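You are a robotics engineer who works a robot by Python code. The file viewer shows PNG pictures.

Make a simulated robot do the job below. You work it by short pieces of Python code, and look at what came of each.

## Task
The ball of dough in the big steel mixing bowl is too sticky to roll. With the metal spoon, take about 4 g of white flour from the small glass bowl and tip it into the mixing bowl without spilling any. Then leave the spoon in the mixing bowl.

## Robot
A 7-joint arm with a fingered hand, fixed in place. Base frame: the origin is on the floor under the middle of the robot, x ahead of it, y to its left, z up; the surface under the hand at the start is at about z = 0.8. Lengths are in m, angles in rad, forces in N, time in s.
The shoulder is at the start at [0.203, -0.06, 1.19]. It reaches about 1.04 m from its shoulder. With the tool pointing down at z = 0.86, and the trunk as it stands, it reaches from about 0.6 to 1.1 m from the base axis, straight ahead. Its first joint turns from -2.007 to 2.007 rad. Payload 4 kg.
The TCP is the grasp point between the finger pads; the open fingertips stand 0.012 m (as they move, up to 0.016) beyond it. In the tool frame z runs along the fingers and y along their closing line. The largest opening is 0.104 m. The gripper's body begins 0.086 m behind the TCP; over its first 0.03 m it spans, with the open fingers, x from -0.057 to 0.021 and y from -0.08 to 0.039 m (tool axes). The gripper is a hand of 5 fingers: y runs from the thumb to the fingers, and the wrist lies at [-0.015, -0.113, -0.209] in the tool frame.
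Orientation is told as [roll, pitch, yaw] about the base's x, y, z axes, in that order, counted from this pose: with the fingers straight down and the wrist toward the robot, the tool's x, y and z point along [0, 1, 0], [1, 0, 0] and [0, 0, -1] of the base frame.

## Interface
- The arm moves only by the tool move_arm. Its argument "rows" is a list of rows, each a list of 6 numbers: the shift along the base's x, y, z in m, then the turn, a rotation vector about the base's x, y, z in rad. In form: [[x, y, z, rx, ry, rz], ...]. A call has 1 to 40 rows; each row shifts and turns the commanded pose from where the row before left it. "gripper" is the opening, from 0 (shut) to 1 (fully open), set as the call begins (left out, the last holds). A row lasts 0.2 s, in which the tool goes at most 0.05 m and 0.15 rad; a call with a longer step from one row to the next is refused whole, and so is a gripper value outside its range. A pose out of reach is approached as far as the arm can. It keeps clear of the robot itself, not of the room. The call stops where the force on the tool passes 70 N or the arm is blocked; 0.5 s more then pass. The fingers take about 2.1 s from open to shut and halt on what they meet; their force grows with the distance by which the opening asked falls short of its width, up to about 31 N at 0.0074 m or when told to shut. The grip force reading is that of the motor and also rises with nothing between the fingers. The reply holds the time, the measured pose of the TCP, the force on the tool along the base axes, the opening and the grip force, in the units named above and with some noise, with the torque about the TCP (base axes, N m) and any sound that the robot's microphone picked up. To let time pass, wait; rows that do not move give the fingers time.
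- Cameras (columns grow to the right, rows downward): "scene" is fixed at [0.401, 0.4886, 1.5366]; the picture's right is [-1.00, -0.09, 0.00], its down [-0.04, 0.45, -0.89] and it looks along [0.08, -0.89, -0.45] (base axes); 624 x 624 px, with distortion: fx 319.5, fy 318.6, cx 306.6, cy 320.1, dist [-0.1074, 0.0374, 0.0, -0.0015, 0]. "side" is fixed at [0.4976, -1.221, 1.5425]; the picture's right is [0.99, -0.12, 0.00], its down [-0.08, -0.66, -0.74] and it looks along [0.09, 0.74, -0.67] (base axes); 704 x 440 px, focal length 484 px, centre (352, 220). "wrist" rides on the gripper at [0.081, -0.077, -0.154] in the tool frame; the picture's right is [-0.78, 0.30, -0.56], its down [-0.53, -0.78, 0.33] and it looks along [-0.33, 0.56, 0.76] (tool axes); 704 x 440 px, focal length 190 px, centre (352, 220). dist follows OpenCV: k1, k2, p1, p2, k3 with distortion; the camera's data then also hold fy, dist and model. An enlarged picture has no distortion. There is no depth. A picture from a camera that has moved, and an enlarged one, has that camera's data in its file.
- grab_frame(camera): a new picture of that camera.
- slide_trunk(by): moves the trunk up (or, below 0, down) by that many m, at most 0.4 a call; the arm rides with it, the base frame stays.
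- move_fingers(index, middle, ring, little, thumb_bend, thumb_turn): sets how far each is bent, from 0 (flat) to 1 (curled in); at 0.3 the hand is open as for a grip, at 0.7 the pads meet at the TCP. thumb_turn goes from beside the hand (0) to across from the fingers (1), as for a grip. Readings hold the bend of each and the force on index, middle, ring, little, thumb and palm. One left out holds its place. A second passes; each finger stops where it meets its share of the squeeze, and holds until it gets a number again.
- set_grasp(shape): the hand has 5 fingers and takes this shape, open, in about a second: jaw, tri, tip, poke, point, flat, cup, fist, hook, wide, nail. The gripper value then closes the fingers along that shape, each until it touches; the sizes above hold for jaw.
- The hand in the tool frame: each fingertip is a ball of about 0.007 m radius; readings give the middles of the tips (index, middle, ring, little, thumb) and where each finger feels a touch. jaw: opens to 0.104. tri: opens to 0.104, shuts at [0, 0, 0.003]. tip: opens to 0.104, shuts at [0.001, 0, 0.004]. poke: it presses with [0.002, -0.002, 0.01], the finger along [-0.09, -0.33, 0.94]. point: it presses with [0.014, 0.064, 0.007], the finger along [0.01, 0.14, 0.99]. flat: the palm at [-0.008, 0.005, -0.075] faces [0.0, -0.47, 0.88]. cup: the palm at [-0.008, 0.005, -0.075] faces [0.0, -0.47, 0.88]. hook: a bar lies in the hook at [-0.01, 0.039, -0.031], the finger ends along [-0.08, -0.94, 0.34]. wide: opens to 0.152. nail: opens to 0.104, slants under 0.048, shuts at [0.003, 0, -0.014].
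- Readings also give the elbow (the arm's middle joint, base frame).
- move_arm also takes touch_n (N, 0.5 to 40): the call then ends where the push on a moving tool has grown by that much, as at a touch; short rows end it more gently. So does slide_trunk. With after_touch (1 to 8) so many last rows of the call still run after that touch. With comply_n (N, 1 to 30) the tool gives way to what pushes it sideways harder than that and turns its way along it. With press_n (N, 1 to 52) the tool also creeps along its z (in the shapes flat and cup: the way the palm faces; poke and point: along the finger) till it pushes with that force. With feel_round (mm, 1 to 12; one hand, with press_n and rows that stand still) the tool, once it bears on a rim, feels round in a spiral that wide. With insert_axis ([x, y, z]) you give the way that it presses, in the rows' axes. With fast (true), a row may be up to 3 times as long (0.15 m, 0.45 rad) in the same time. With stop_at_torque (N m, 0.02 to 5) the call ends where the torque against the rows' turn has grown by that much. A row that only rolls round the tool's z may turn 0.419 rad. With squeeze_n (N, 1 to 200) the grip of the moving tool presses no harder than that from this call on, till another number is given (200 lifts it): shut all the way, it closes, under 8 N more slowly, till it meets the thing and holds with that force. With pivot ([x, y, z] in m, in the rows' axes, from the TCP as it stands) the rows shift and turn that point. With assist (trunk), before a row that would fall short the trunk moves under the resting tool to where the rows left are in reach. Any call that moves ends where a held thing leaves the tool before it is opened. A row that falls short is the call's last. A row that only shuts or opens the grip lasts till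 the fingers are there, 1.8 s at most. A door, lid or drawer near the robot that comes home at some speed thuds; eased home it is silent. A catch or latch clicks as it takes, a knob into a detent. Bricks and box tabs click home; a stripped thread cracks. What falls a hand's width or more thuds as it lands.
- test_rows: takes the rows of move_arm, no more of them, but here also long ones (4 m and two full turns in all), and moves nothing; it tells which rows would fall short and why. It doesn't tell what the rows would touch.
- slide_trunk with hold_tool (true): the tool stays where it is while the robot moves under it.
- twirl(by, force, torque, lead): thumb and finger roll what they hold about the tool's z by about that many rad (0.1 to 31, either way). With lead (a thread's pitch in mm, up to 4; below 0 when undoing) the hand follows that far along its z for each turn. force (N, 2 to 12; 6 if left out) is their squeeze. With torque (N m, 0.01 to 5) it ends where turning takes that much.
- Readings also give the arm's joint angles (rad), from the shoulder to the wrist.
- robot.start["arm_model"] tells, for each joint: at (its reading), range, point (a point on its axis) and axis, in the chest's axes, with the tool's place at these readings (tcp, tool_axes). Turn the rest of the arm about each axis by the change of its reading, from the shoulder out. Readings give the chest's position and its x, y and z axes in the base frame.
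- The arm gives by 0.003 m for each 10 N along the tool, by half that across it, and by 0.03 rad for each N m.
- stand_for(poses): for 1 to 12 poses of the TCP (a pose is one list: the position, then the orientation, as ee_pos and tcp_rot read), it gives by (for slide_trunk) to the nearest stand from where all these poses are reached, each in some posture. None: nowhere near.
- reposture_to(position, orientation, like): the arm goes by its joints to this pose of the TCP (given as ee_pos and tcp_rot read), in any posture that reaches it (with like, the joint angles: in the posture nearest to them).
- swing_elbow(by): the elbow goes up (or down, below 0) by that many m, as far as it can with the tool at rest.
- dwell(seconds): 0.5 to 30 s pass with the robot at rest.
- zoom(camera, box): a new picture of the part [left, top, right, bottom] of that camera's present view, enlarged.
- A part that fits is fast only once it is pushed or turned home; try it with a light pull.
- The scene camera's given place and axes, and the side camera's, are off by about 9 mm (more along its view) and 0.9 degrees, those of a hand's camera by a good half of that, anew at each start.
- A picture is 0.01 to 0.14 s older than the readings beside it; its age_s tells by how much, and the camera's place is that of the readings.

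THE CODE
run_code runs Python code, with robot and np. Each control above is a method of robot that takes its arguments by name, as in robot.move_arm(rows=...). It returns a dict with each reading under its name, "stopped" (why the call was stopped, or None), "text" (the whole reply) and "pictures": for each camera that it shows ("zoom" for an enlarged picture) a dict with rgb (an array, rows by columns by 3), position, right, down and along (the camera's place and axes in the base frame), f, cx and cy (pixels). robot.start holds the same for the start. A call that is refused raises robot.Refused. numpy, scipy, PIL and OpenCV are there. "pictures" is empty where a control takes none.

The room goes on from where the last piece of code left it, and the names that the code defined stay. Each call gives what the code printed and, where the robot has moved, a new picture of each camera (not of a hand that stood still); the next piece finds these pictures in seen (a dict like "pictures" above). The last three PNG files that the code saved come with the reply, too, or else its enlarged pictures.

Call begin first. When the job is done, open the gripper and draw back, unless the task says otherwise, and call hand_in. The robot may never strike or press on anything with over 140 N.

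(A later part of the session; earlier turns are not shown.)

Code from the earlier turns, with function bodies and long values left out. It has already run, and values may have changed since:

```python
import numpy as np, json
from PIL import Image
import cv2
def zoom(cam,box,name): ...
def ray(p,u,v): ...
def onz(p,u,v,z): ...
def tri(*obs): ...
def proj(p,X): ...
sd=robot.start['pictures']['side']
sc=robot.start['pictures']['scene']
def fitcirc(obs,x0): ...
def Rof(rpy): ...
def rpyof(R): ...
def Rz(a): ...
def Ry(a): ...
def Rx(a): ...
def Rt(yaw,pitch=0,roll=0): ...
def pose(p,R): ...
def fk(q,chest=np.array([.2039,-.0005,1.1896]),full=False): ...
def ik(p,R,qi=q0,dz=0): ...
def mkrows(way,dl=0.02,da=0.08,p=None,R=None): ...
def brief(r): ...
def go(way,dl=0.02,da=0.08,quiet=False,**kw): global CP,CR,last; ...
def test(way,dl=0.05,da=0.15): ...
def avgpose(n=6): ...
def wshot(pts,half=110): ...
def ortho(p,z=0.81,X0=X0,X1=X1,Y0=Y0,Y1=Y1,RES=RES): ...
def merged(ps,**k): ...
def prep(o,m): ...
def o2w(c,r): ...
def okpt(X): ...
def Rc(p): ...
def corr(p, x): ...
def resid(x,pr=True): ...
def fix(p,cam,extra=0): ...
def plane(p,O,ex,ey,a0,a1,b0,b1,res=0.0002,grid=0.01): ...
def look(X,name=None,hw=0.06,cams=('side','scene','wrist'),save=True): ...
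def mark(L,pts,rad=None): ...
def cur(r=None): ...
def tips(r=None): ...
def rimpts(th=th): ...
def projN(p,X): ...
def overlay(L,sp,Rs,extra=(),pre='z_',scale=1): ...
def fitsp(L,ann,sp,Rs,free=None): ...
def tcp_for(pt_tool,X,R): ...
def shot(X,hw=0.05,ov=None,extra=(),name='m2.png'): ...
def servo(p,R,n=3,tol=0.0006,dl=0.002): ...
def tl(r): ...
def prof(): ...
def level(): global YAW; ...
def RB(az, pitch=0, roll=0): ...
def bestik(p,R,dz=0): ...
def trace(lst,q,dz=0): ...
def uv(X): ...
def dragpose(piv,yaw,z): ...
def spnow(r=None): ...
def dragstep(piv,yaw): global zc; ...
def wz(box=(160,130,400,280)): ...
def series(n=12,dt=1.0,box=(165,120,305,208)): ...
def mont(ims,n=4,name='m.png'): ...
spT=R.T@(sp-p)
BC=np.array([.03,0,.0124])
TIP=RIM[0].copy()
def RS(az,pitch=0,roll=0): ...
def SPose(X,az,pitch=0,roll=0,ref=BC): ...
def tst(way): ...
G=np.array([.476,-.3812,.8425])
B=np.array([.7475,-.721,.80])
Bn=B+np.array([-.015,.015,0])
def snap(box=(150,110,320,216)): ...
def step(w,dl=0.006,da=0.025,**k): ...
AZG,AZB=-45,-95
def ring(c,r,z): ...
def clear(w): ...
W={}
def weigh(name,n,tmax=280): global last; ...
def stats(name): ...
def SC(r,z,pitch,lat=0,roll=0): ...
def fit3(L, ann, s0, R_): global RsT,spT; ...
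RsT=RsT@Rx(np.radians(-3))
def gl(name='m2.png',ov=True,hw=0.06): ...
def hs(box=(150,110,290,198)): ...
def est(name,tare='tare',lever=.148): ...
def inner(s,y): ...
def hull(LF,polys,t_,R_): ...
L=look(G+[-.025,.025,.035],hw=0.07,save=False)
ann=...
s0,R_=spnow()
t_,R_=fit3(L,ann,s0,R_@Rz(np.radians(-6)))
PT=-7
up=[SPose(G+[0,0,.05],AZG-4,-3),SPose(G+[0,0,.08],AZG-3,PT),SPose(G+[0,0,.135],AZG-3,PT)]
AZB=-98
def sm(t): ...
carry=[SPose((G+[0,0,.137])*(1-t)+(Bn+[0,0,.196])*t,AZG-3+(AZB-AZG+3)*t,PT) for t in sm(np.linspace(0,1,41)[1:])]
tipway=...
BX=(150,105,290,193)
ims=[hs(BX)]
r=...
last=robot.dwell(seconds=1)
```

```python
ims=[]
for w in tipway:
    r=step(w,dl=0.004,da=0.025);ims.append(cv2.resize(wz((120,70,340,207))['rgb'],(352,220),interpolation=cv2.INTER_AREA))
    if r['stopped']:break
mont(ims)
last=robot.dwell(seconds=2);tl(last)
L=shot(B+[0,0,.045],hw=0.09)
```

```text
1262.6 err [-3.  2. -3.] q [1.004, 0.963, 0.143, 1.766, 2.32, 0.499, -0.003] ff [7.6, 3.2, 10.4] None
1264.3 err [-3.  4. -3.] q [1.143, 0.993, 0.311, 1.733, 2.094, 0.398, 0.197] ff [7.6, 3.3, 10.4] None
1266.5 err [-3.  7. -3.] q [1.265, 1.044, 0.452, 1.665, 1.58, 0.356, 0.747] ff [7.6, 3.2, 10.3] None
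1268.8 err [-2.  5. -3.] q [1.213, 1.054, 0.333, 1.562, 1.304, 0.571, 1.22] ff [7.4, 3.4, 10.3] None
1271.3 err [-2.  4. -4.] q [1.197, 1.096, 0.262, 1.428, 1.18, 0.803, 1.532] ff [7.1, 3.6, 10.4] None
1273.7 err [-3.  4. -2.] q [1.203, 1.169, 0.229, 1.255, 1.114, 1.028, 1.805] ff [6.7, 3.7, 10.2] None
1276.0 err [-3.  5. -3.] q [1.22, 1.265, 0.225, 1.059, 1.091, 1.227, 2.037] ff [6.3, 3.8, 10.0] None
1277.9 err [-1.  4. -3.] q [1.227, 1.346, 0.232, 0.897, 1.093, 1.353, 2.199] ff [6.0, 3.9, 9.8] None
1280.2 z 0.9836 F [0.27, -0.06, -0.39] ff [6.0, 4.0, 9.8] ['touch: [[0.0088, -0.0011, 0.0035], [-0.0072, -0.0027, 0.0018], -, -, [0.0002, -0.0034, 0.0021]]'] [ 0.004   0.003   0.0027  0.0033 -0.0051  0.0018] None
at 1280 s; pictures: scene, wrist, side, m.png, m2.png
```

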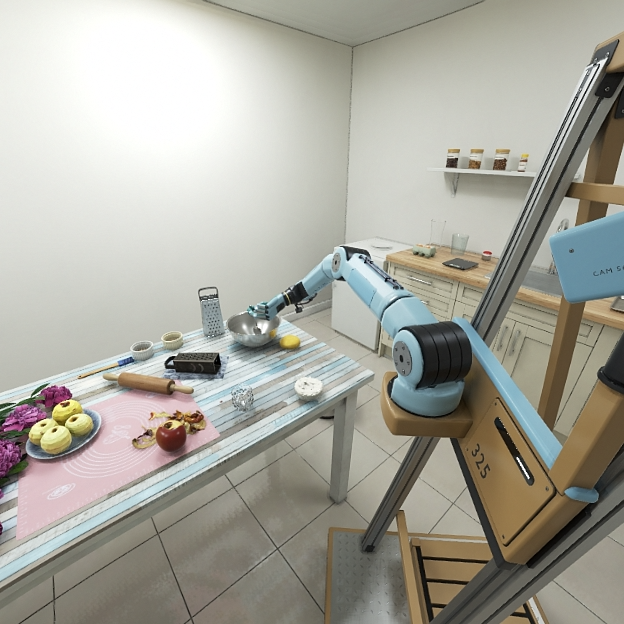

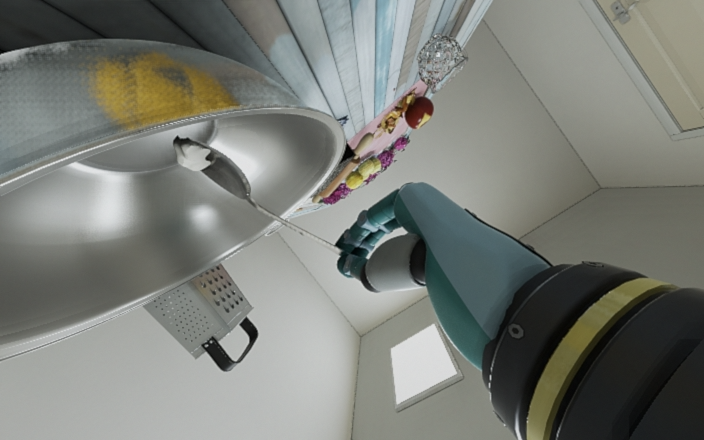

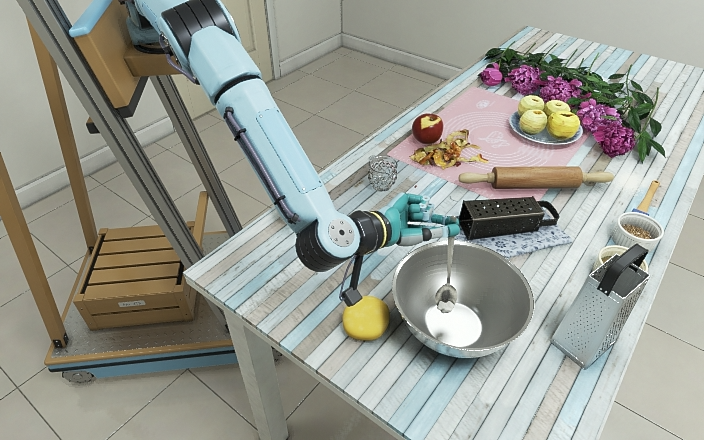

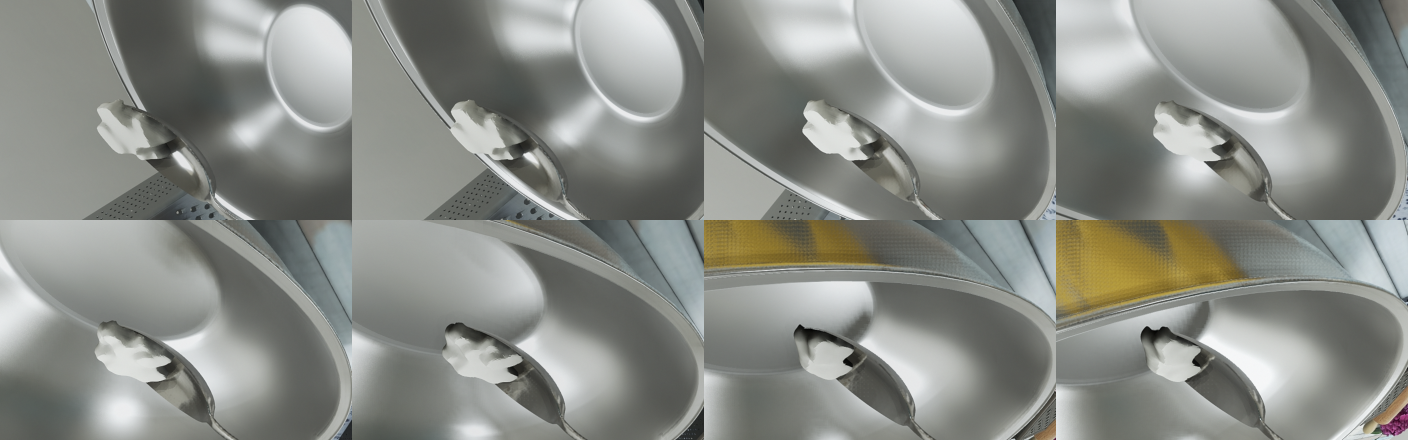

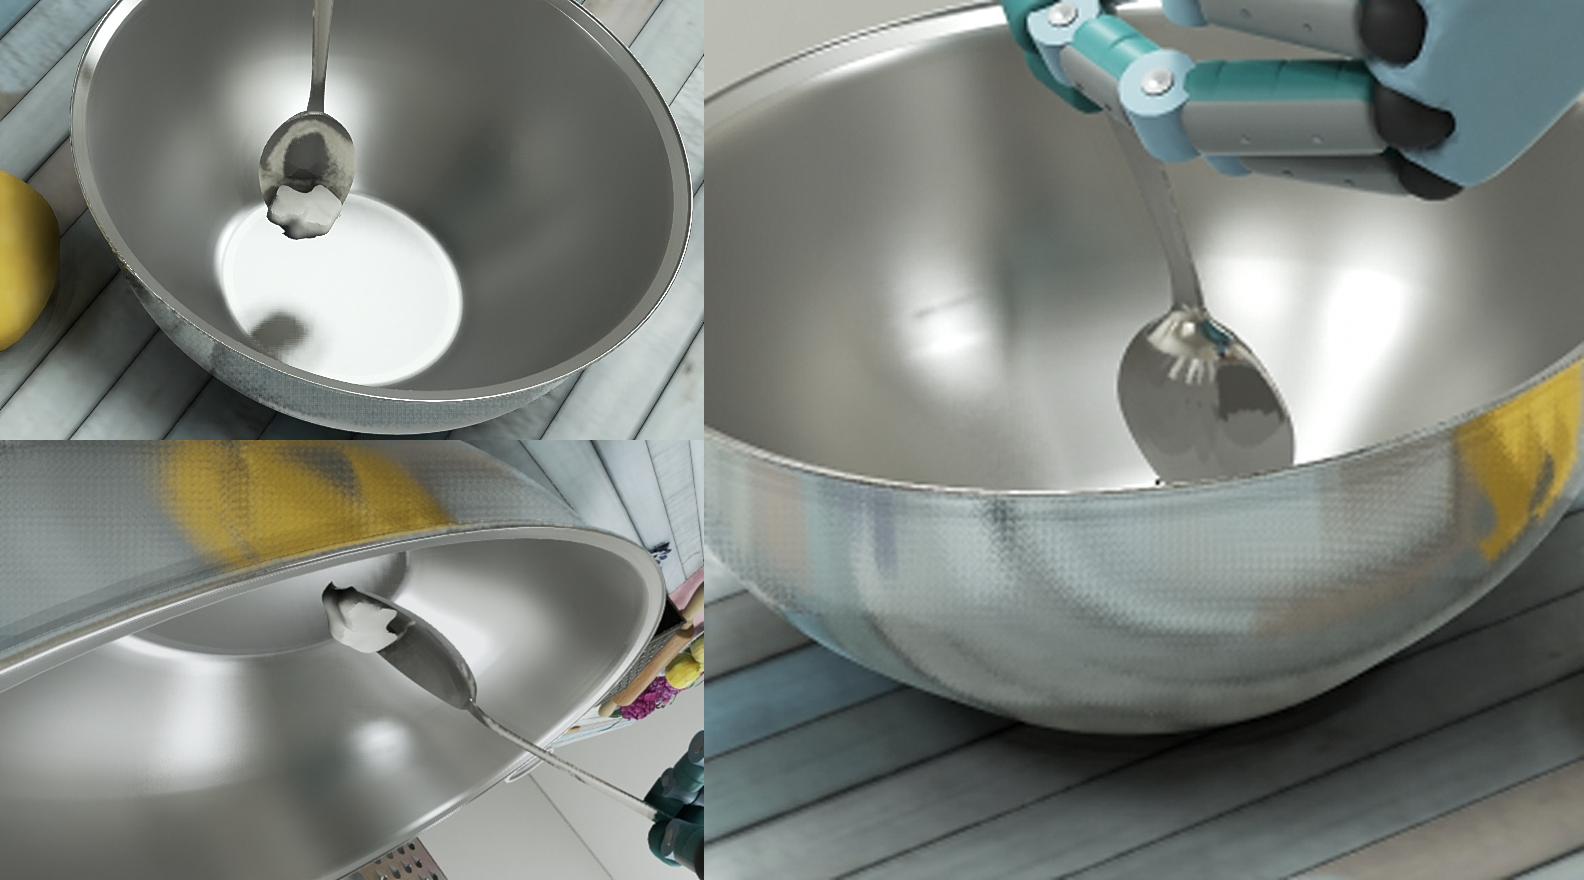

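```python
for az in (-98,-110,-122):
    w6=[SPose(Bn+[0.004,0,z],AZB+(az-AZB)*min(1,(pt-78)/15),pt) for z,pt in ((.06,85),(.06,93),(.06,101),(.06,110),(.06,118))]
    print(az,tst(w6));print([(clear(w)['hs'],clear(w)['ho'],clear(w)['hz']) for w in w6])
```

```text
-98 would fall short: row 3, 4, 5 (row 3: the arm is stretched; short by 0.017 m and 0.122 rad; no clear posture reaches the last pose from here; it does with the tool turned by [0.017, 0.14, -0.506] rad about the base axes; with assist the robot looks for a place from which the rows are in reach)

[(43, 72, np.float64(0.914)), (41, 65, np.float64(0.903)), (40, 58, np.float64(0.89)), (42, 50, np.float64(0.874)), (42, 44, np.float64(0.859))]
-110 would fall short: row 5 (row 5: the arm is stretched; short by 0.01 m and 0.07 rad; the last pose is in reach with the trunk moved by -0.05 m; with assist the robot looks for a place from which the rows are in reach)

[(44, 67, np.float64(0.914)), (44, 54, np.float64(0.903)), (44, 46, np.float64(0.89)), (46, 33, np.float64(0.874)), (42, 22, np.float64(0.859))]
-122 every row is in reach

[(46, 62, np.float64(0.914)), (47, 48, np.float64(0.903)), (47, 38, np.float64(0.89)), (49, 26, np.float64(0.874)), (42, 14, np.float64(0.859))]
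at 1280 s; pictures: scene, wrist, side
```

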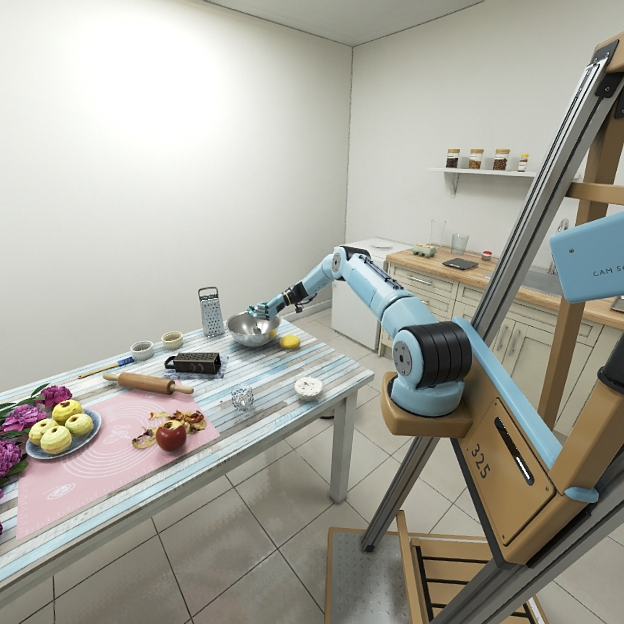

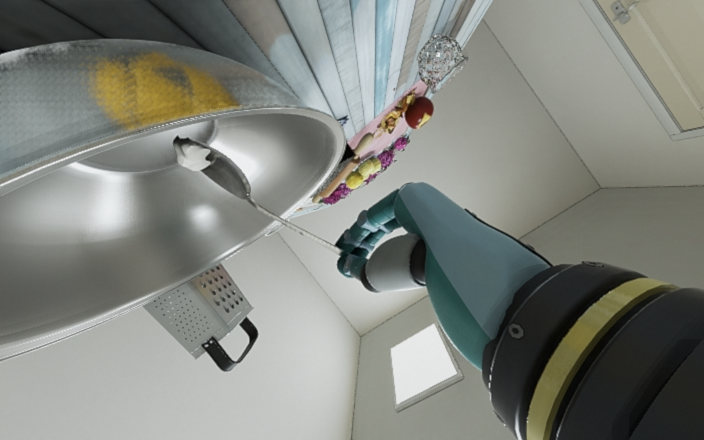

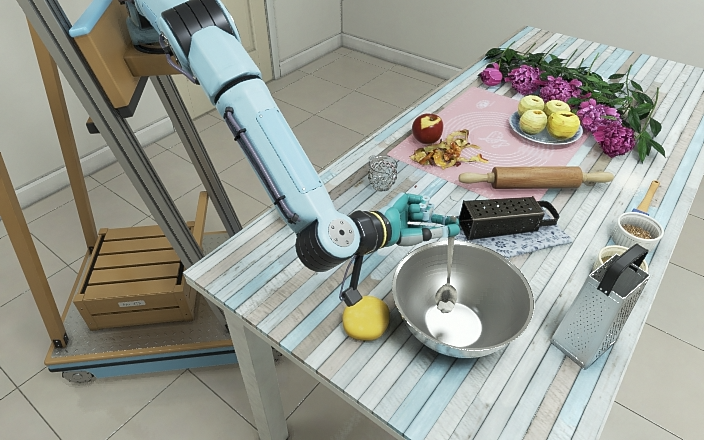

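```python
import inspect
p_,R_=spnow(); X=p_+R_@BC
print(X, R_.round(3), TIP, BC)
L=shot(X,hw=0.09)
L2=shot(np.array([G[0],G[1],0.83]),hw=0.10,name='m3.png')
print(last['text'])
```

```text
[ 0.7314 -0.7009  0.8583] [[ 0.033 -0.991 -0.129]
 [ 0.238  0.133 -0.962]
 [ 0.971  0.001  0.24 ]] [0.     0.     0.0128] [0.03   0.     0.0124]
time: 1280.2
ee_pos: [0.735, -0.6578, 0.9836]
tcp_rot: [-1.526, 0.426, 1.49]
contact_force: [-0.5, 0.0, -0.6]
mean force: [0.27, -0.06, -0.39]
wrist_torque: [0.02, -0.02, 0.03]
grip_width: 0.0
grasp_force: 11.7
shape: tri
bend: [0.71, 0.71, 1.0, 1.0, 0.7, 1.0]
finger forces: [6.0, 4.0, 0.0, 0.0, 9.8, 0.0]
fingertips: [[0.0094, 0.004, 0.003], [-0.0093, 0.0027, 0.0033], [-0.0246, -0.004, -0.0651], [-0.0371, -0.0057, -0.0704], [0.0003, -0.0051, 0.0018]]
touch: [[0.0088, -0.0011, 0.0035], [-0.0072, -0.0027, 0.0018], -, -, [0.0002, -0.0034, 0.0021]]
joint angles: [1.227, 1.344, 0.232, 0.899, 1.093, 1.353, 2.199]
elbow: [0.3531, -0.4541, 1.2493]
trunk travel left (down, up): [-0.728, 0.182]
chest position: [0.2037, -0.0019, 1.1934]
chest axes: [[1.0, 0.0, -0.0008], [0.0, 1.0, 0.0015], [0.0008, -0.0015, 1.0]]
at 1280 s; pictures: m2.png, m3.png
```

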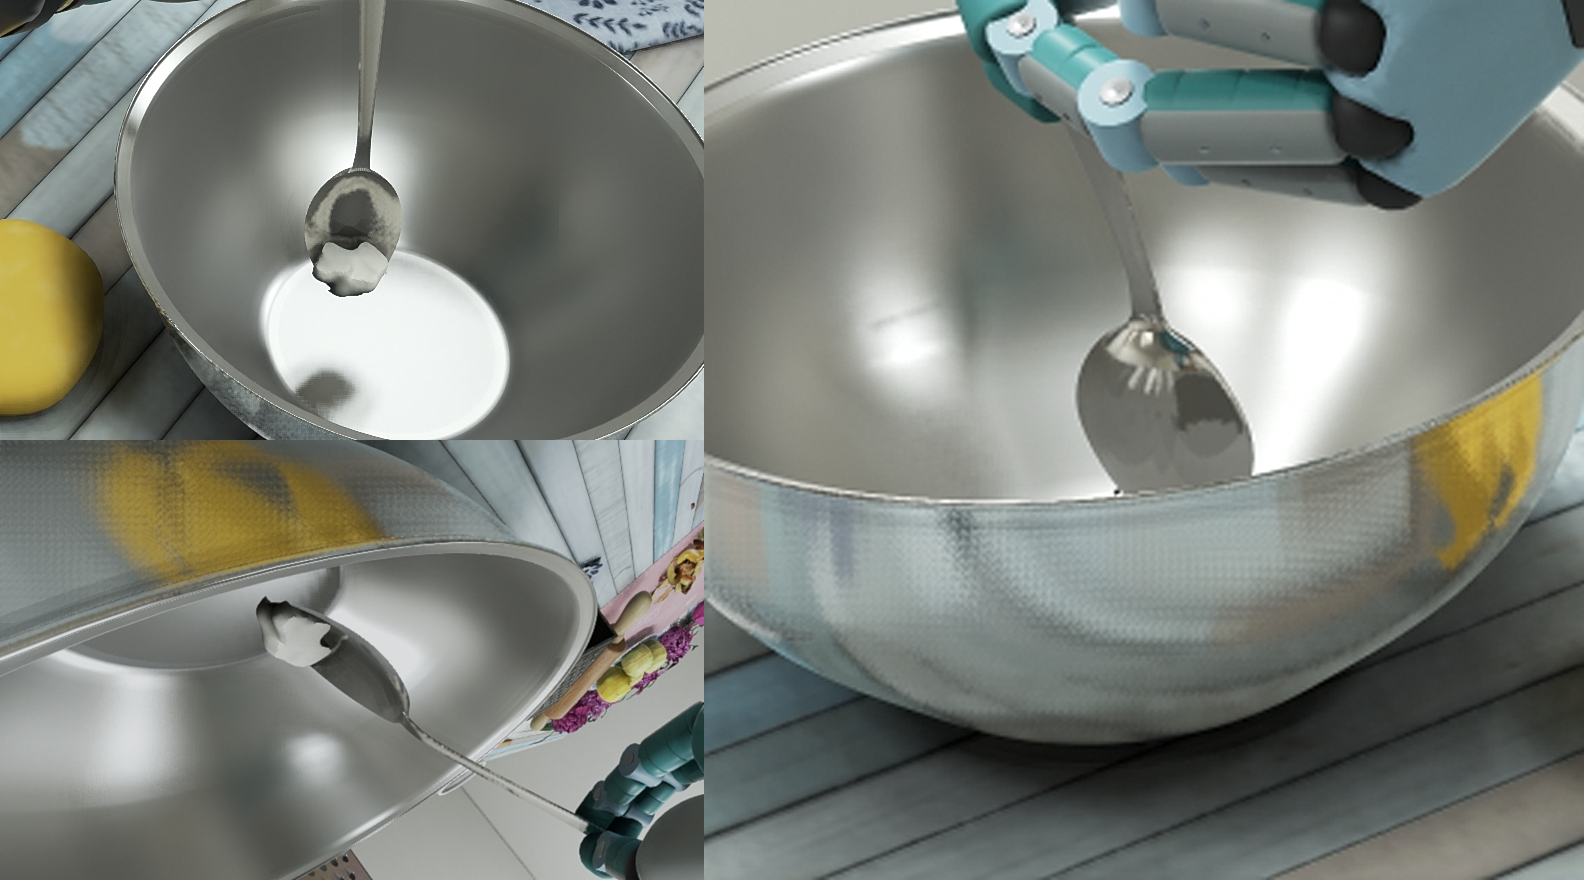

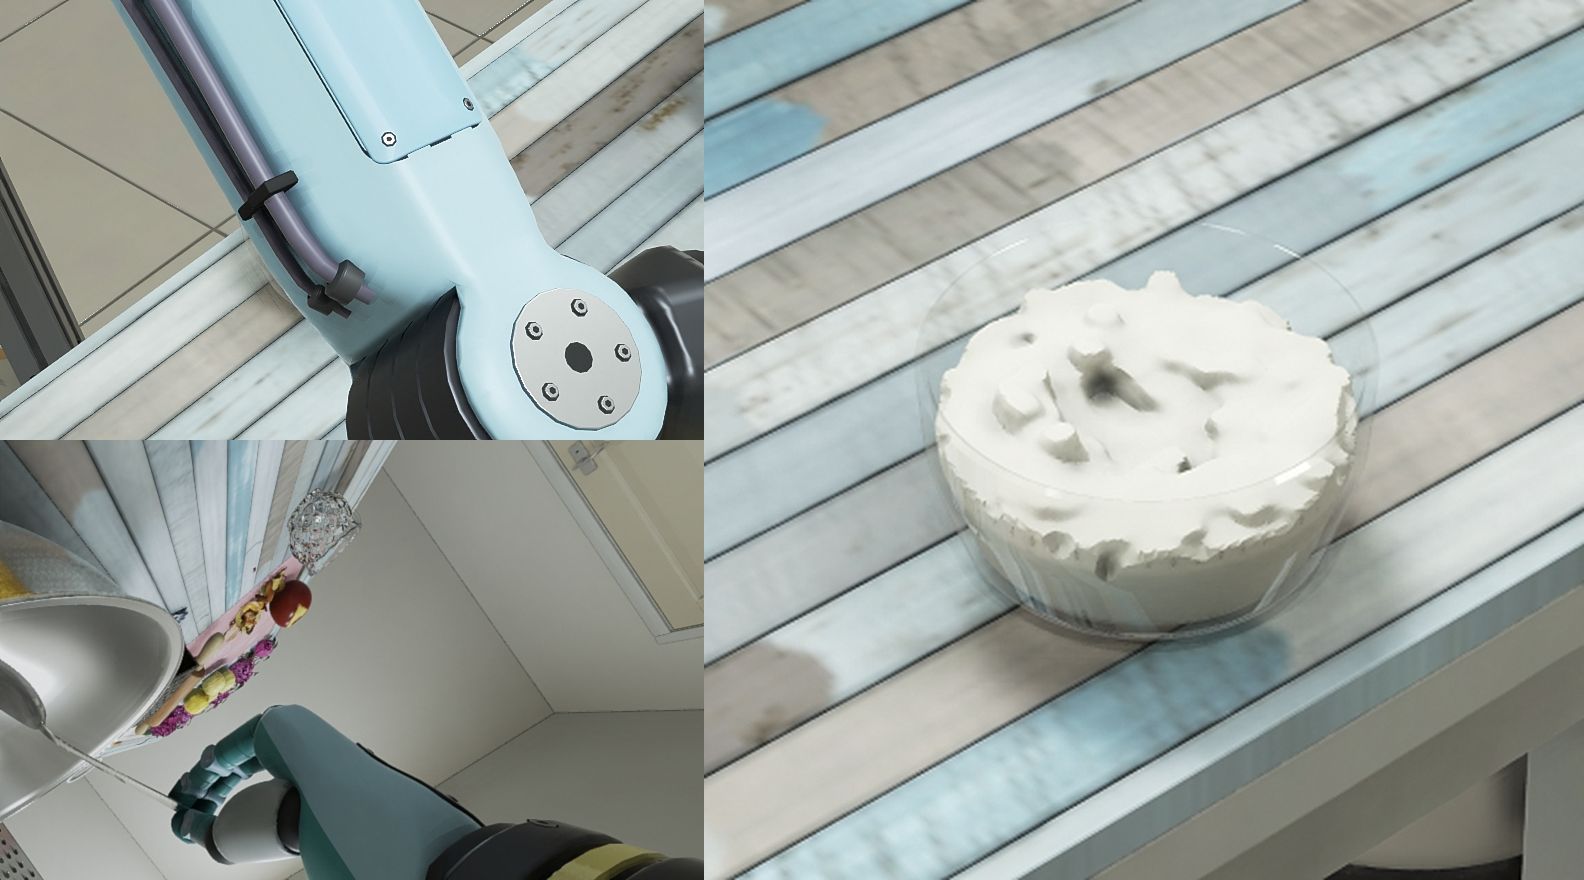

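```python
a=robot.grab_frame(camera='side')['pictures']['side']['rgb']; b=robot.grab_frame(camera='scene')['pictures']['scene']['rgb']
Image.fromarray(np.vstack([np.hstack([sd['rgb'],a]),np.hstack([np.pad(sc['rgb'],((0,0),(40,40),(0,0))),np.pad(b,((0,0),(40,40),(0,0)))])])).save('m1.png')
L=look(p_+R_@np.array([0.012,0,0.016]),hw=0.03,cams=('side','wrist'),save=False)
Image.fromarray(np.hstack([L['side']['rgb'],L['wrist']['rgb']])).save('m2.png')
print(L['side']['f'],L['wrist']['f'],np.linalg.norm(L['side']['position']-X),np.linalg.norm(L['wrist']['position']-X))
```

```text
6431.8 1076.0 0.8961768740693462 0.1900334288512183
at 1280 s; pictures: m1.png, m2.png
```

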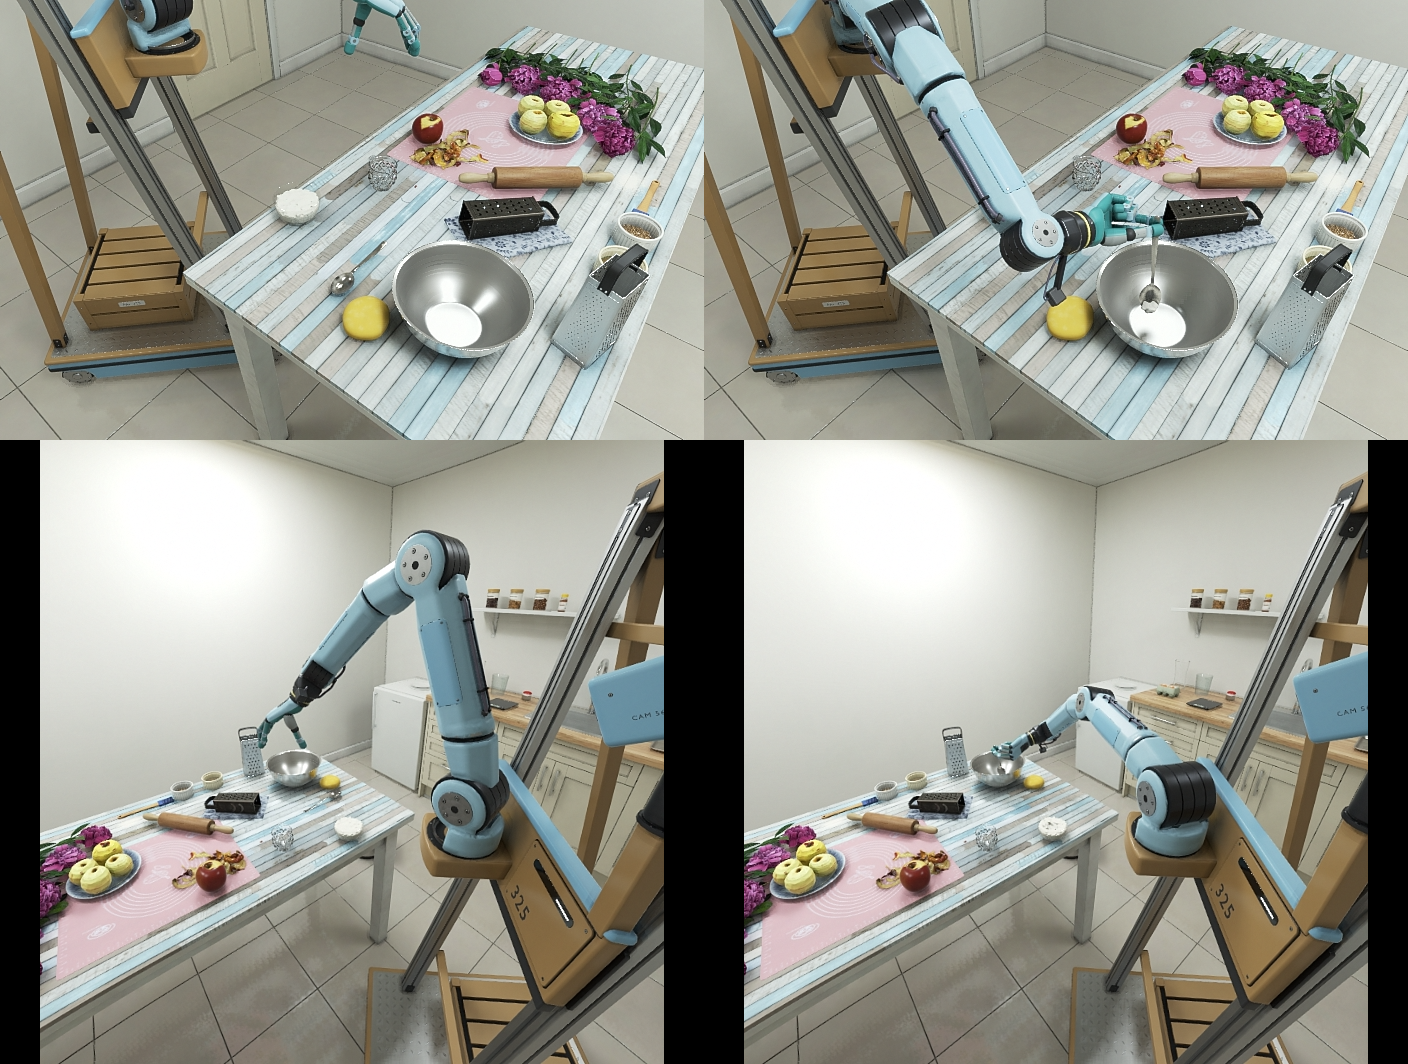

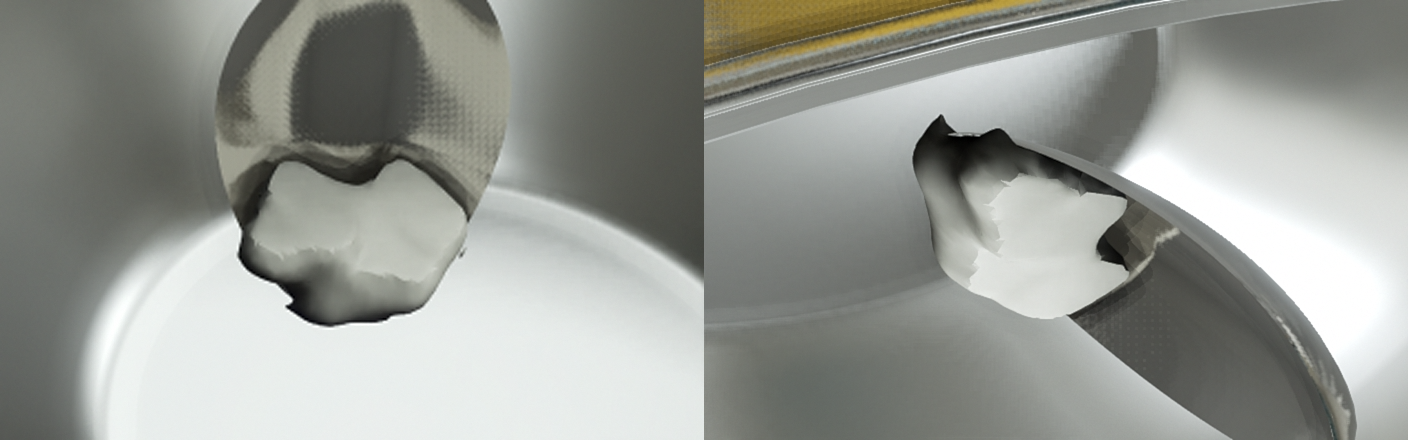

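```python
import time
for k,v in W.items():
    D=np.array(v); n=len(D); print(k,n,'t',D[0,0],D[-1,0],'std',D[:,1:10].std(0).round(3))
    kk=max(n//8,1)
    print(np.array([D[i:i+kk,10:13].mean(0) for i in range(0,n-kk+1,kk)]).round(2).T)
    print(D[:12,10:13].T)
    print('Txyz',D[:,7:10].mean(0).round(4),'F',D[:,1:4].mean(0).round(3),'Fc',D[:,4:7].mean(0).round(3))
print(len(tipway))
for w in tipway:
    p,R=w; Rs=R@RsT; print((p+R@(spT+RsT@BC)).round(3),'az',np.degrees(np.arctan2(-Rs[1,0],-Rs[0,0])).round(0),'pitch',np.degrees(np.arcsin(Rs[2,0])).round(0))
```

```text
tare 300 t 442.0 594.5 std [0.224 0.236 0.235 0.519 0.519 0.473 0.021 0.02  0.02 ]
[[6.88 6.64 7.5  7.59 7.16 6.79 6.74 6.69]
 [2.   1.89 2.12 2.12 2.35 2.49 2.66 2.44]
 [8.44 8.1  9.23 9.38 9.11 8.83 9.06 8.72]]
[[6.8 6.9 6.7 6.7 6.7 6.7 6.7 6.8 6.9 6.9 6.9 6.9]
 [2.5 2.4 2.4 2.4 2.4 2.4 2.3 2.  1.9 2.  2.  1.9]
 [8.8 8.7 8.6 8.6 8.7 8.4 8.5 8.4 8.5 8.4 8.5 8.4]]
Txyz [0.0309 0.0295 0.0002] F [ 0.018 -0.003 -0.459] Fc [-0.013 -0.009 -0.374]
load1 378 t 665.6 858.1 std [0.212 0.228 0.237 0.489 0.494 0.522 0.02  0.02  0.02 ]
[[7.3  7.46 7.58 7.38 7.24 7.21 7.34 7.07]
 [2.68 2.44 2.73 2.81 3.   2.35 2.44 2.35]
 [9.51 9.53 9.84 9.78 9.76 9.13 9.36 9.  ]]
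[[7.3 7.3 7.2 7.2 7.3 7.4 7.4 7.5 7.5 7.5 7.5 7.5]
 [2.5 2.3 2.4 2.3 2.5 2.3 2.3 2.4 2.3 2.3 2.3 2.2]
 [9.2 9.2 9.2 9.2 9.2 9.2 9.4 9.3 9.3 9.2 9.2 9.4]]
Txyz [0.0311 0.0295 0.0007] F [-0.001  0.005 -0.487] Fc [-0.027  0.052 -0.554]
load2 746 t 863.2 1243.2 std [0.224 0.223 0.222 0.516 0.477 0.506 0.021 0.02  0.02 ]
[[ 7.32  7.3   7.47  7.48  7.5   8.06  7.63  7.62]
 [ 2.28  2.37  2.23  2.32  2.67  3.13  3.    2.78]
 [ 9.17  9.24  9.23  9.35  9.79 10.79 10.22  9.95]]
[[7.  7.  7.1 7.1 7.  7.  7.  7.  7.1 7.  7.1 7.1]
 [2.2 2.1 2.1 2.1 2.2 2.1 2.1 2.1 2.2 2.  2.1 2.1]
 [8.6 8.7 8.7 8.8 8.7 8.6 8.7 8.7 8.7 8.7 8.7 8.7]]
Txyz [0.0337 0.0284 0.0001] F [-0.008 -0.004 -0.484] Fc [ 0.025  0.012 -0.501]
8
[ 0.732 -0.706  0.977] az -98.0 pitch -2.0
[ 0.732 -0.706  0.957] az -98.0 pitch 6.0
[ 0.732 -0.706  0.93 ] az -98.0 pitch 18.0
[ 0.732 -0.706  0.905] az -98.0 pitch 30.0
[ 0.732 -0.706  0.885] az -98.0 pitch 43.0
[ 0.732 -0.706  0.871] az -98.0 pitch 56.0
[ 0.732 -0.706  0.863] az -98.0 pitch 68.0
[ 0.732 -0.706  0.861] az -98.0 pitch 76.0
at 1280 s; pictures: none, as the robot has not moved
```

```python
for w in tipway[::-1][:-1]: print(clear(w))
r=go(tipway[::-1][1:-1],dl=0.003,da=0.02)
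p_,R_=spnow(); X=p_+R_@BC
L=shot(X,hw=0.06,ov=(p_,R_))
for nm,f in (('grab',lambda:robot.grab_frame(camera='wrist')),('row',lambda:robot.move_arm(rows=[[0]*6])),('dwell',lambda:robot.dwell(seconds=.5))):
    t0=time.time();r=f();print(nm,round(time.time()-t0,2),[k for k in r.keys()][:8],r.get('time'),r.get('wrist_torque'))
```

```text
{'hs': 47, 'hg': 238, 'ho': 78, 'hz': np.float64(0.923), 'han_s': 77, 'bowl_s': 28, 'han_g': 351, 'bowl_g': 345}
{'hs': 37, 'hg': 226, 'ho': 83, 'hz': np.float64(0.934), 'han_s': 73, 'bowl_s': 31, 'han_g': 341, 'bowl_g': 345}
{'hs': 26, 'hg': 206, 'ho': 96, 'hz': np.float64(0.927), 'han_s': 62, 'bowl_s': 42, 'han_g': 325, 'bowl_g': 344}
{'hs': 20, 'hg': 183, 'ho': 113, 'hz': np.float64(0.917), 'han_s': 54, 'bowl_s': 60, 'han_g': 311, 'bowl_g': 343}
{'hs': 19, 'hg': 165, 'ho': 118, 'hz': np.float64(0.912), 'han_s': 50, 'bowl_s': 69, 'han_g': 299, 'bowl_g': 343}
{'hs': 19, 'hg': 155, 'ho': 118, 'hz': np.float64(0.914), 'han_s': 54, 'bowl_s': 77, 'han_g': 293, 'bowl_g': 346}
{'hs': 19, 'hg': 151, 'ho': 117, 'hz': np.float64(0.911), 'han_s': 59, 'bowl_s': 91, 'han_g': 290, 'bowl_g': 352}
t 1293.8 pos [0.7456, -0.57, 0.9575] rot [1.016, 1.483, -2.287] F [0.2, 0.2, -0.6] T [0.1, 0.03, 0.01] w 0.0 ff [7.3, 3.2, 0.1, 0.0, 10.0, 0.0] stopped None
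   > touch: [[0.0086, -0.0004, 0.0032], [-0.0084, -0.0015, 0.0021], -, -, [0.0002, -0.0032, 0.0019]]
   > joints allow a turn about the tool's z of: [0.0, -0.698]
  err [-0.0031  0.0044 -0.0008] [ 0.011 -0.001  0.002] q [1.169, 0.998, 0.344, 1.737, 2.094, 0.387, 0.173]
grab 2.09 ['stopped', 'text', 'taken', 'pictures'] None None
row 0.45 ['stopped', 'text', 'time', 'ee_pos', 'tcp_rot', 'contact_force', 'mean force', 'wrist_torque'] 1294.5 [0.07, 0.01, 0.01]
dwell 0.69 ['stopped', 'text', 'time', 'ee_pos', 'tcp_rot', 'contact_force', 'mean force', 'wrist_torque'] 1295.0 [0.04, 0.04, -0.03]
at 1295 s; pictures: scene, wrist, side, m2.png
```

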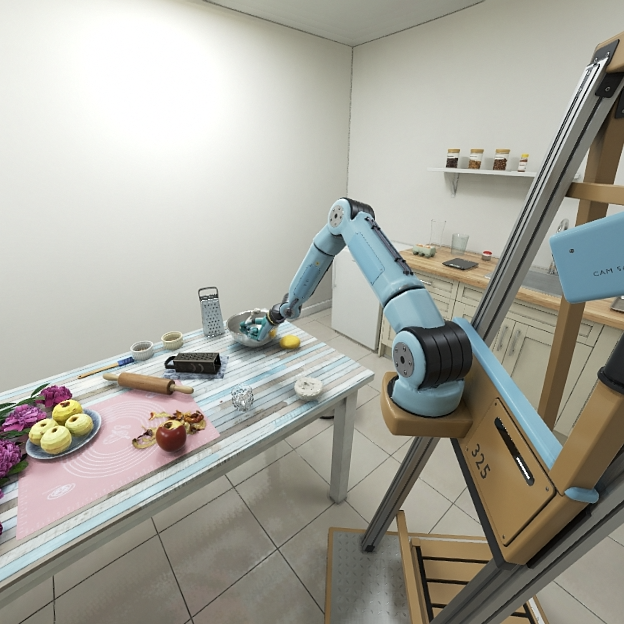

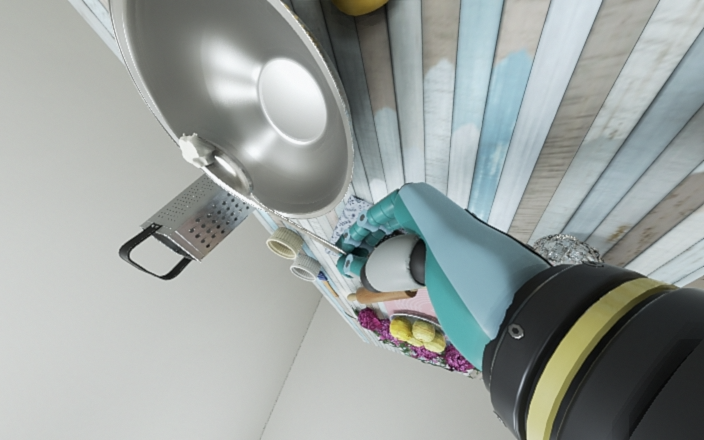

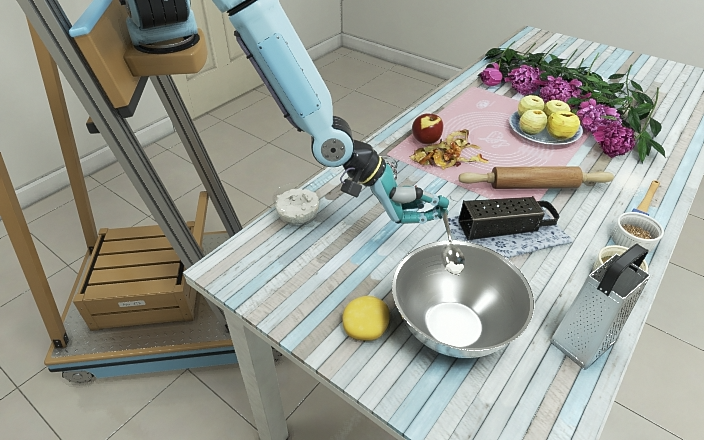

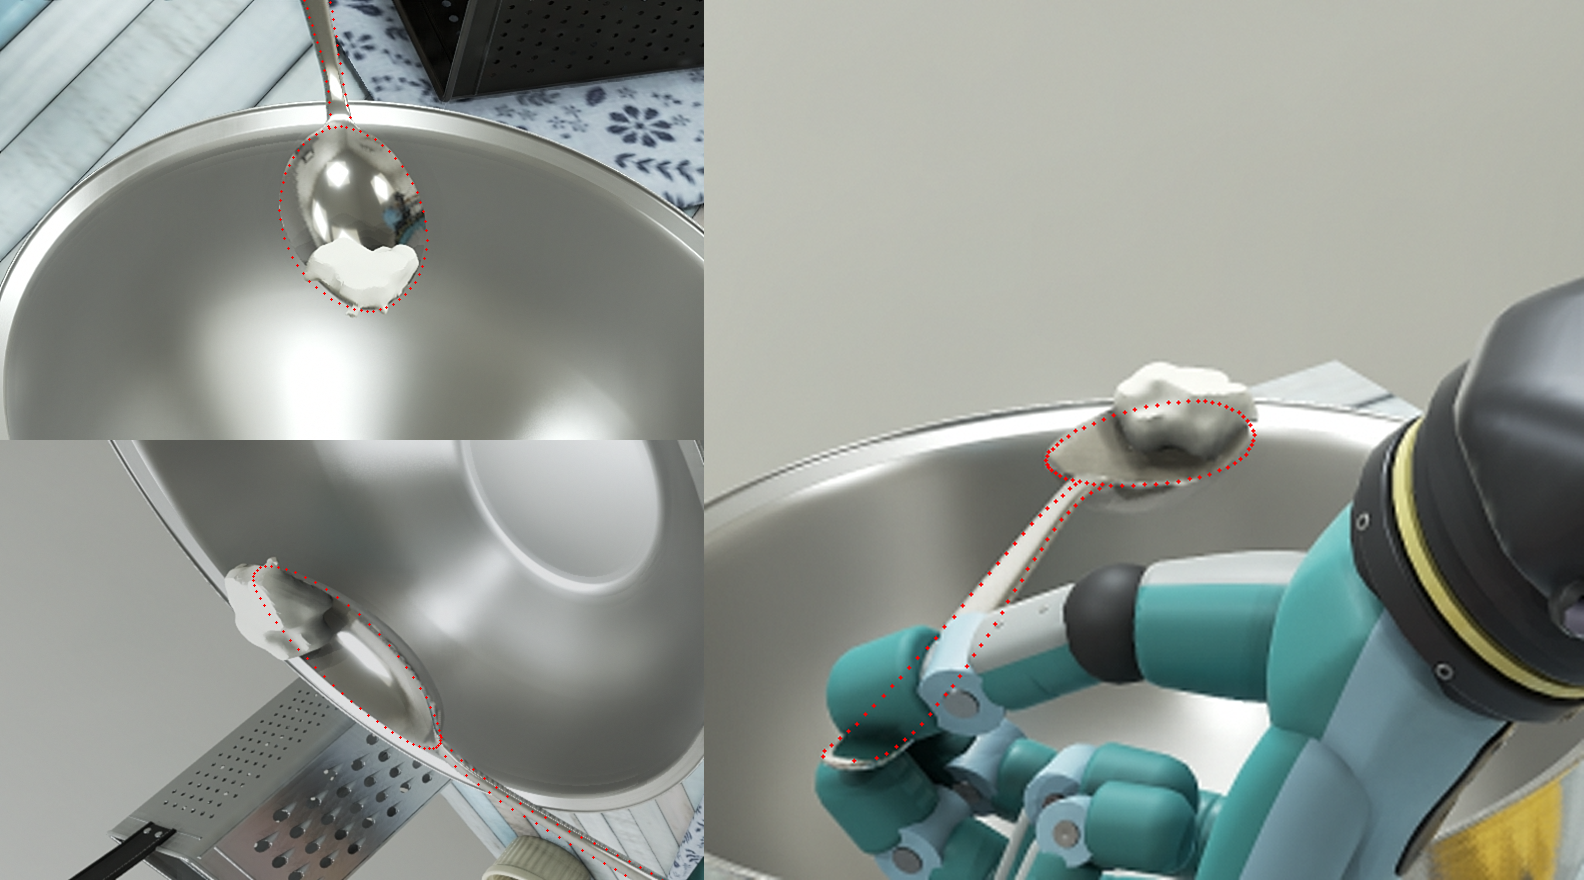

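```python
a_=np.radians(-98);ax=np.array([-np.sin(a_),np.cos(a_),0])
SN=[snap()]
Lload=L
weigh('load3',800,tmax=550)
SN.append(snap()); brief(last)
Image.fromarray(np.hstack(SN)).save('m1.png')
```

```text
load3 702 Fz -0.4539 +- 0.0088 T 0.04912 +- 0.00075 Fxy [0.0026 0.0026] Txyz [ 0.0491 -0.0036  0.0002] ff [7.4 2.5 9.5]
  blocks F [-0.4265 -0.4604 -0.5095 -0.442  -0.4641 -0.4212] T [0.049  0.0518 0.0486 0.0502 0.0478 0.0472] thumb [ 9.8 10.   9.7  9.5  8.8  9.5]
t 1653.1 pos [0.7456, -0.5698, 0.9573] rot [1.012, 1.481, -2.292] F [0.25, 0.19, -0.64] T [0.05, 0.0, 0.04] w 0.0 ff [7.4, 2.5, 0.1, 0.0, 9.5, 0.1] stopped None
   > touch: [[0.0085, -0.0015, 0.0027], [-0.0089, -0.0019, 0.0016], -, -, [-0.0002, -0.0029, 0.0035]]
at 1653 s; pictures: scene, wrist, side, m1.png
```

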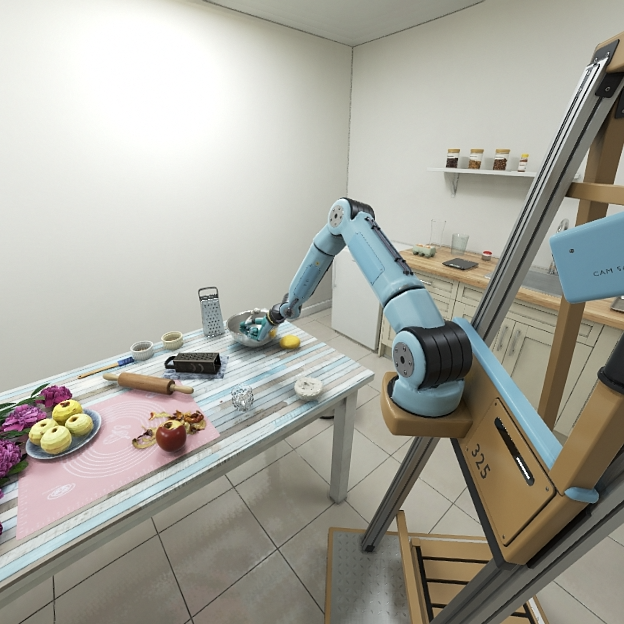

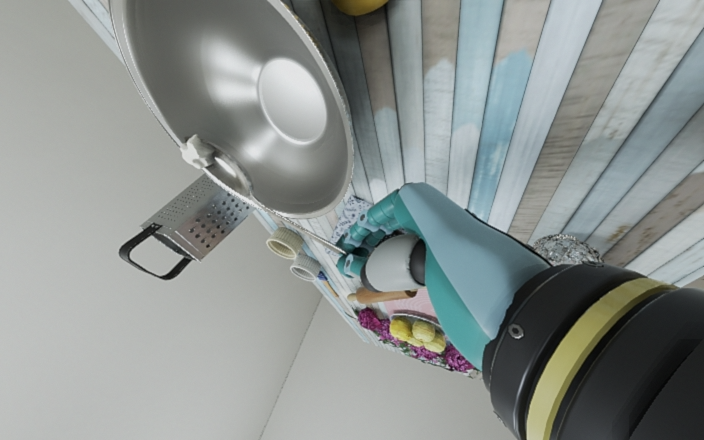

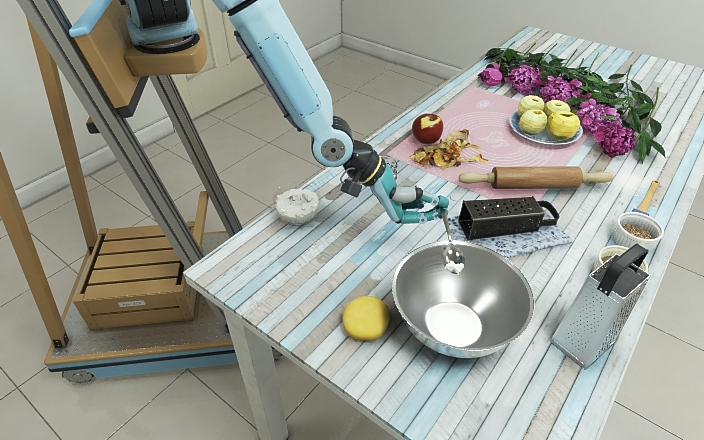

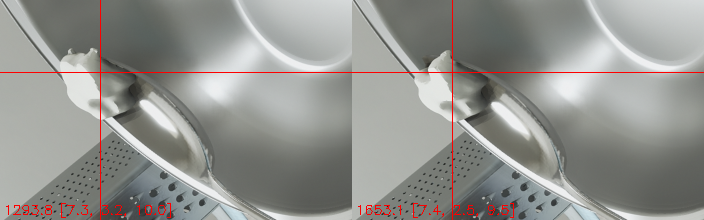

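```python
weigh('load4',800,tmax=550)
SN.append(snap()); brief(last)
Image.fromarray(np.hstack(SN)).save('m1.png')
```

```text
load4 716 Fz -0.4592 +- 0.0081 T 0.04852 +- 0.00075 Fxy [-0.0109 -0.0077] Txyz [ 0.0488 -0.0013  0.0005] ff [ 8.2  3.1 10.9]
  blocks F [-0.4337 -0.4641 -0.4575 -0.4406 -0.4766 -0.4817] T [0.0493 0.0489 0.0481 0.0475 0.0506 0.0465] thumb [ 9.6  9.4  9.2  8.9  9.1 10.6]
t 2018.3 pos [0.7456, -0.5698, 0.9573] rot [1.014, 1.483, -2.289] F [-0.28, 0.06, -0.7] T [0.06, -0.01, -0.02] w 0.0 ff [8.2, 3.1, 0.0, 0.0, 10.9, 0.0] stopped None
   > touch: [[0.0089, -0.0009, 0.0031], [-0.009, -0.0015, 0.002], -, -, [0.0005, -0.0031, 0.0028]]
at 2018 s; pictures: scene, wrist, side, m1.png
```

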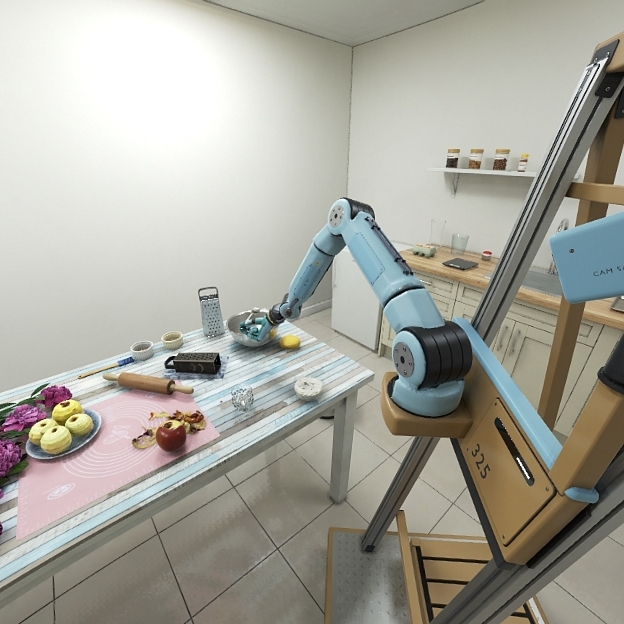

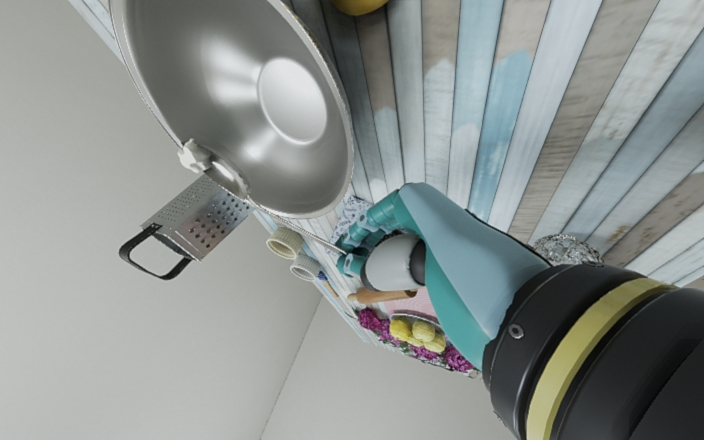

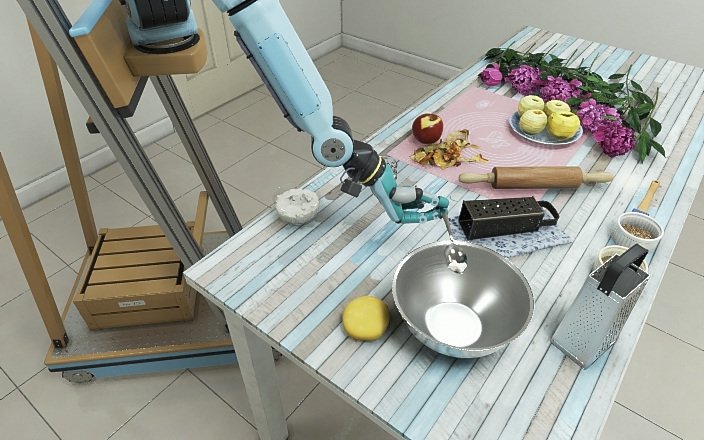

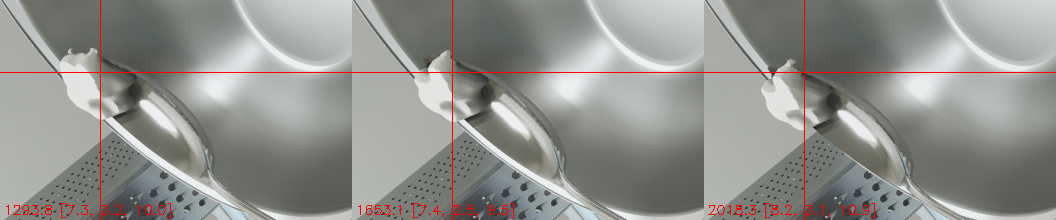

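```python
p_,R_=spnow(); X=p_+R_@BC
L=shot(X,hw=0.06,ov=(p_,R_)); Lload2=L; rload2=last
print(spT,RsT)
```

```text
[0.1591 0.03   0.0073] [[-0.9826  0.0223  0.1842]
 [-0.183   0.0475 -0.982 ]
 [-0.0307 -0.9986 -0.0426]]
at 2018 s; pictures: m2.png
```

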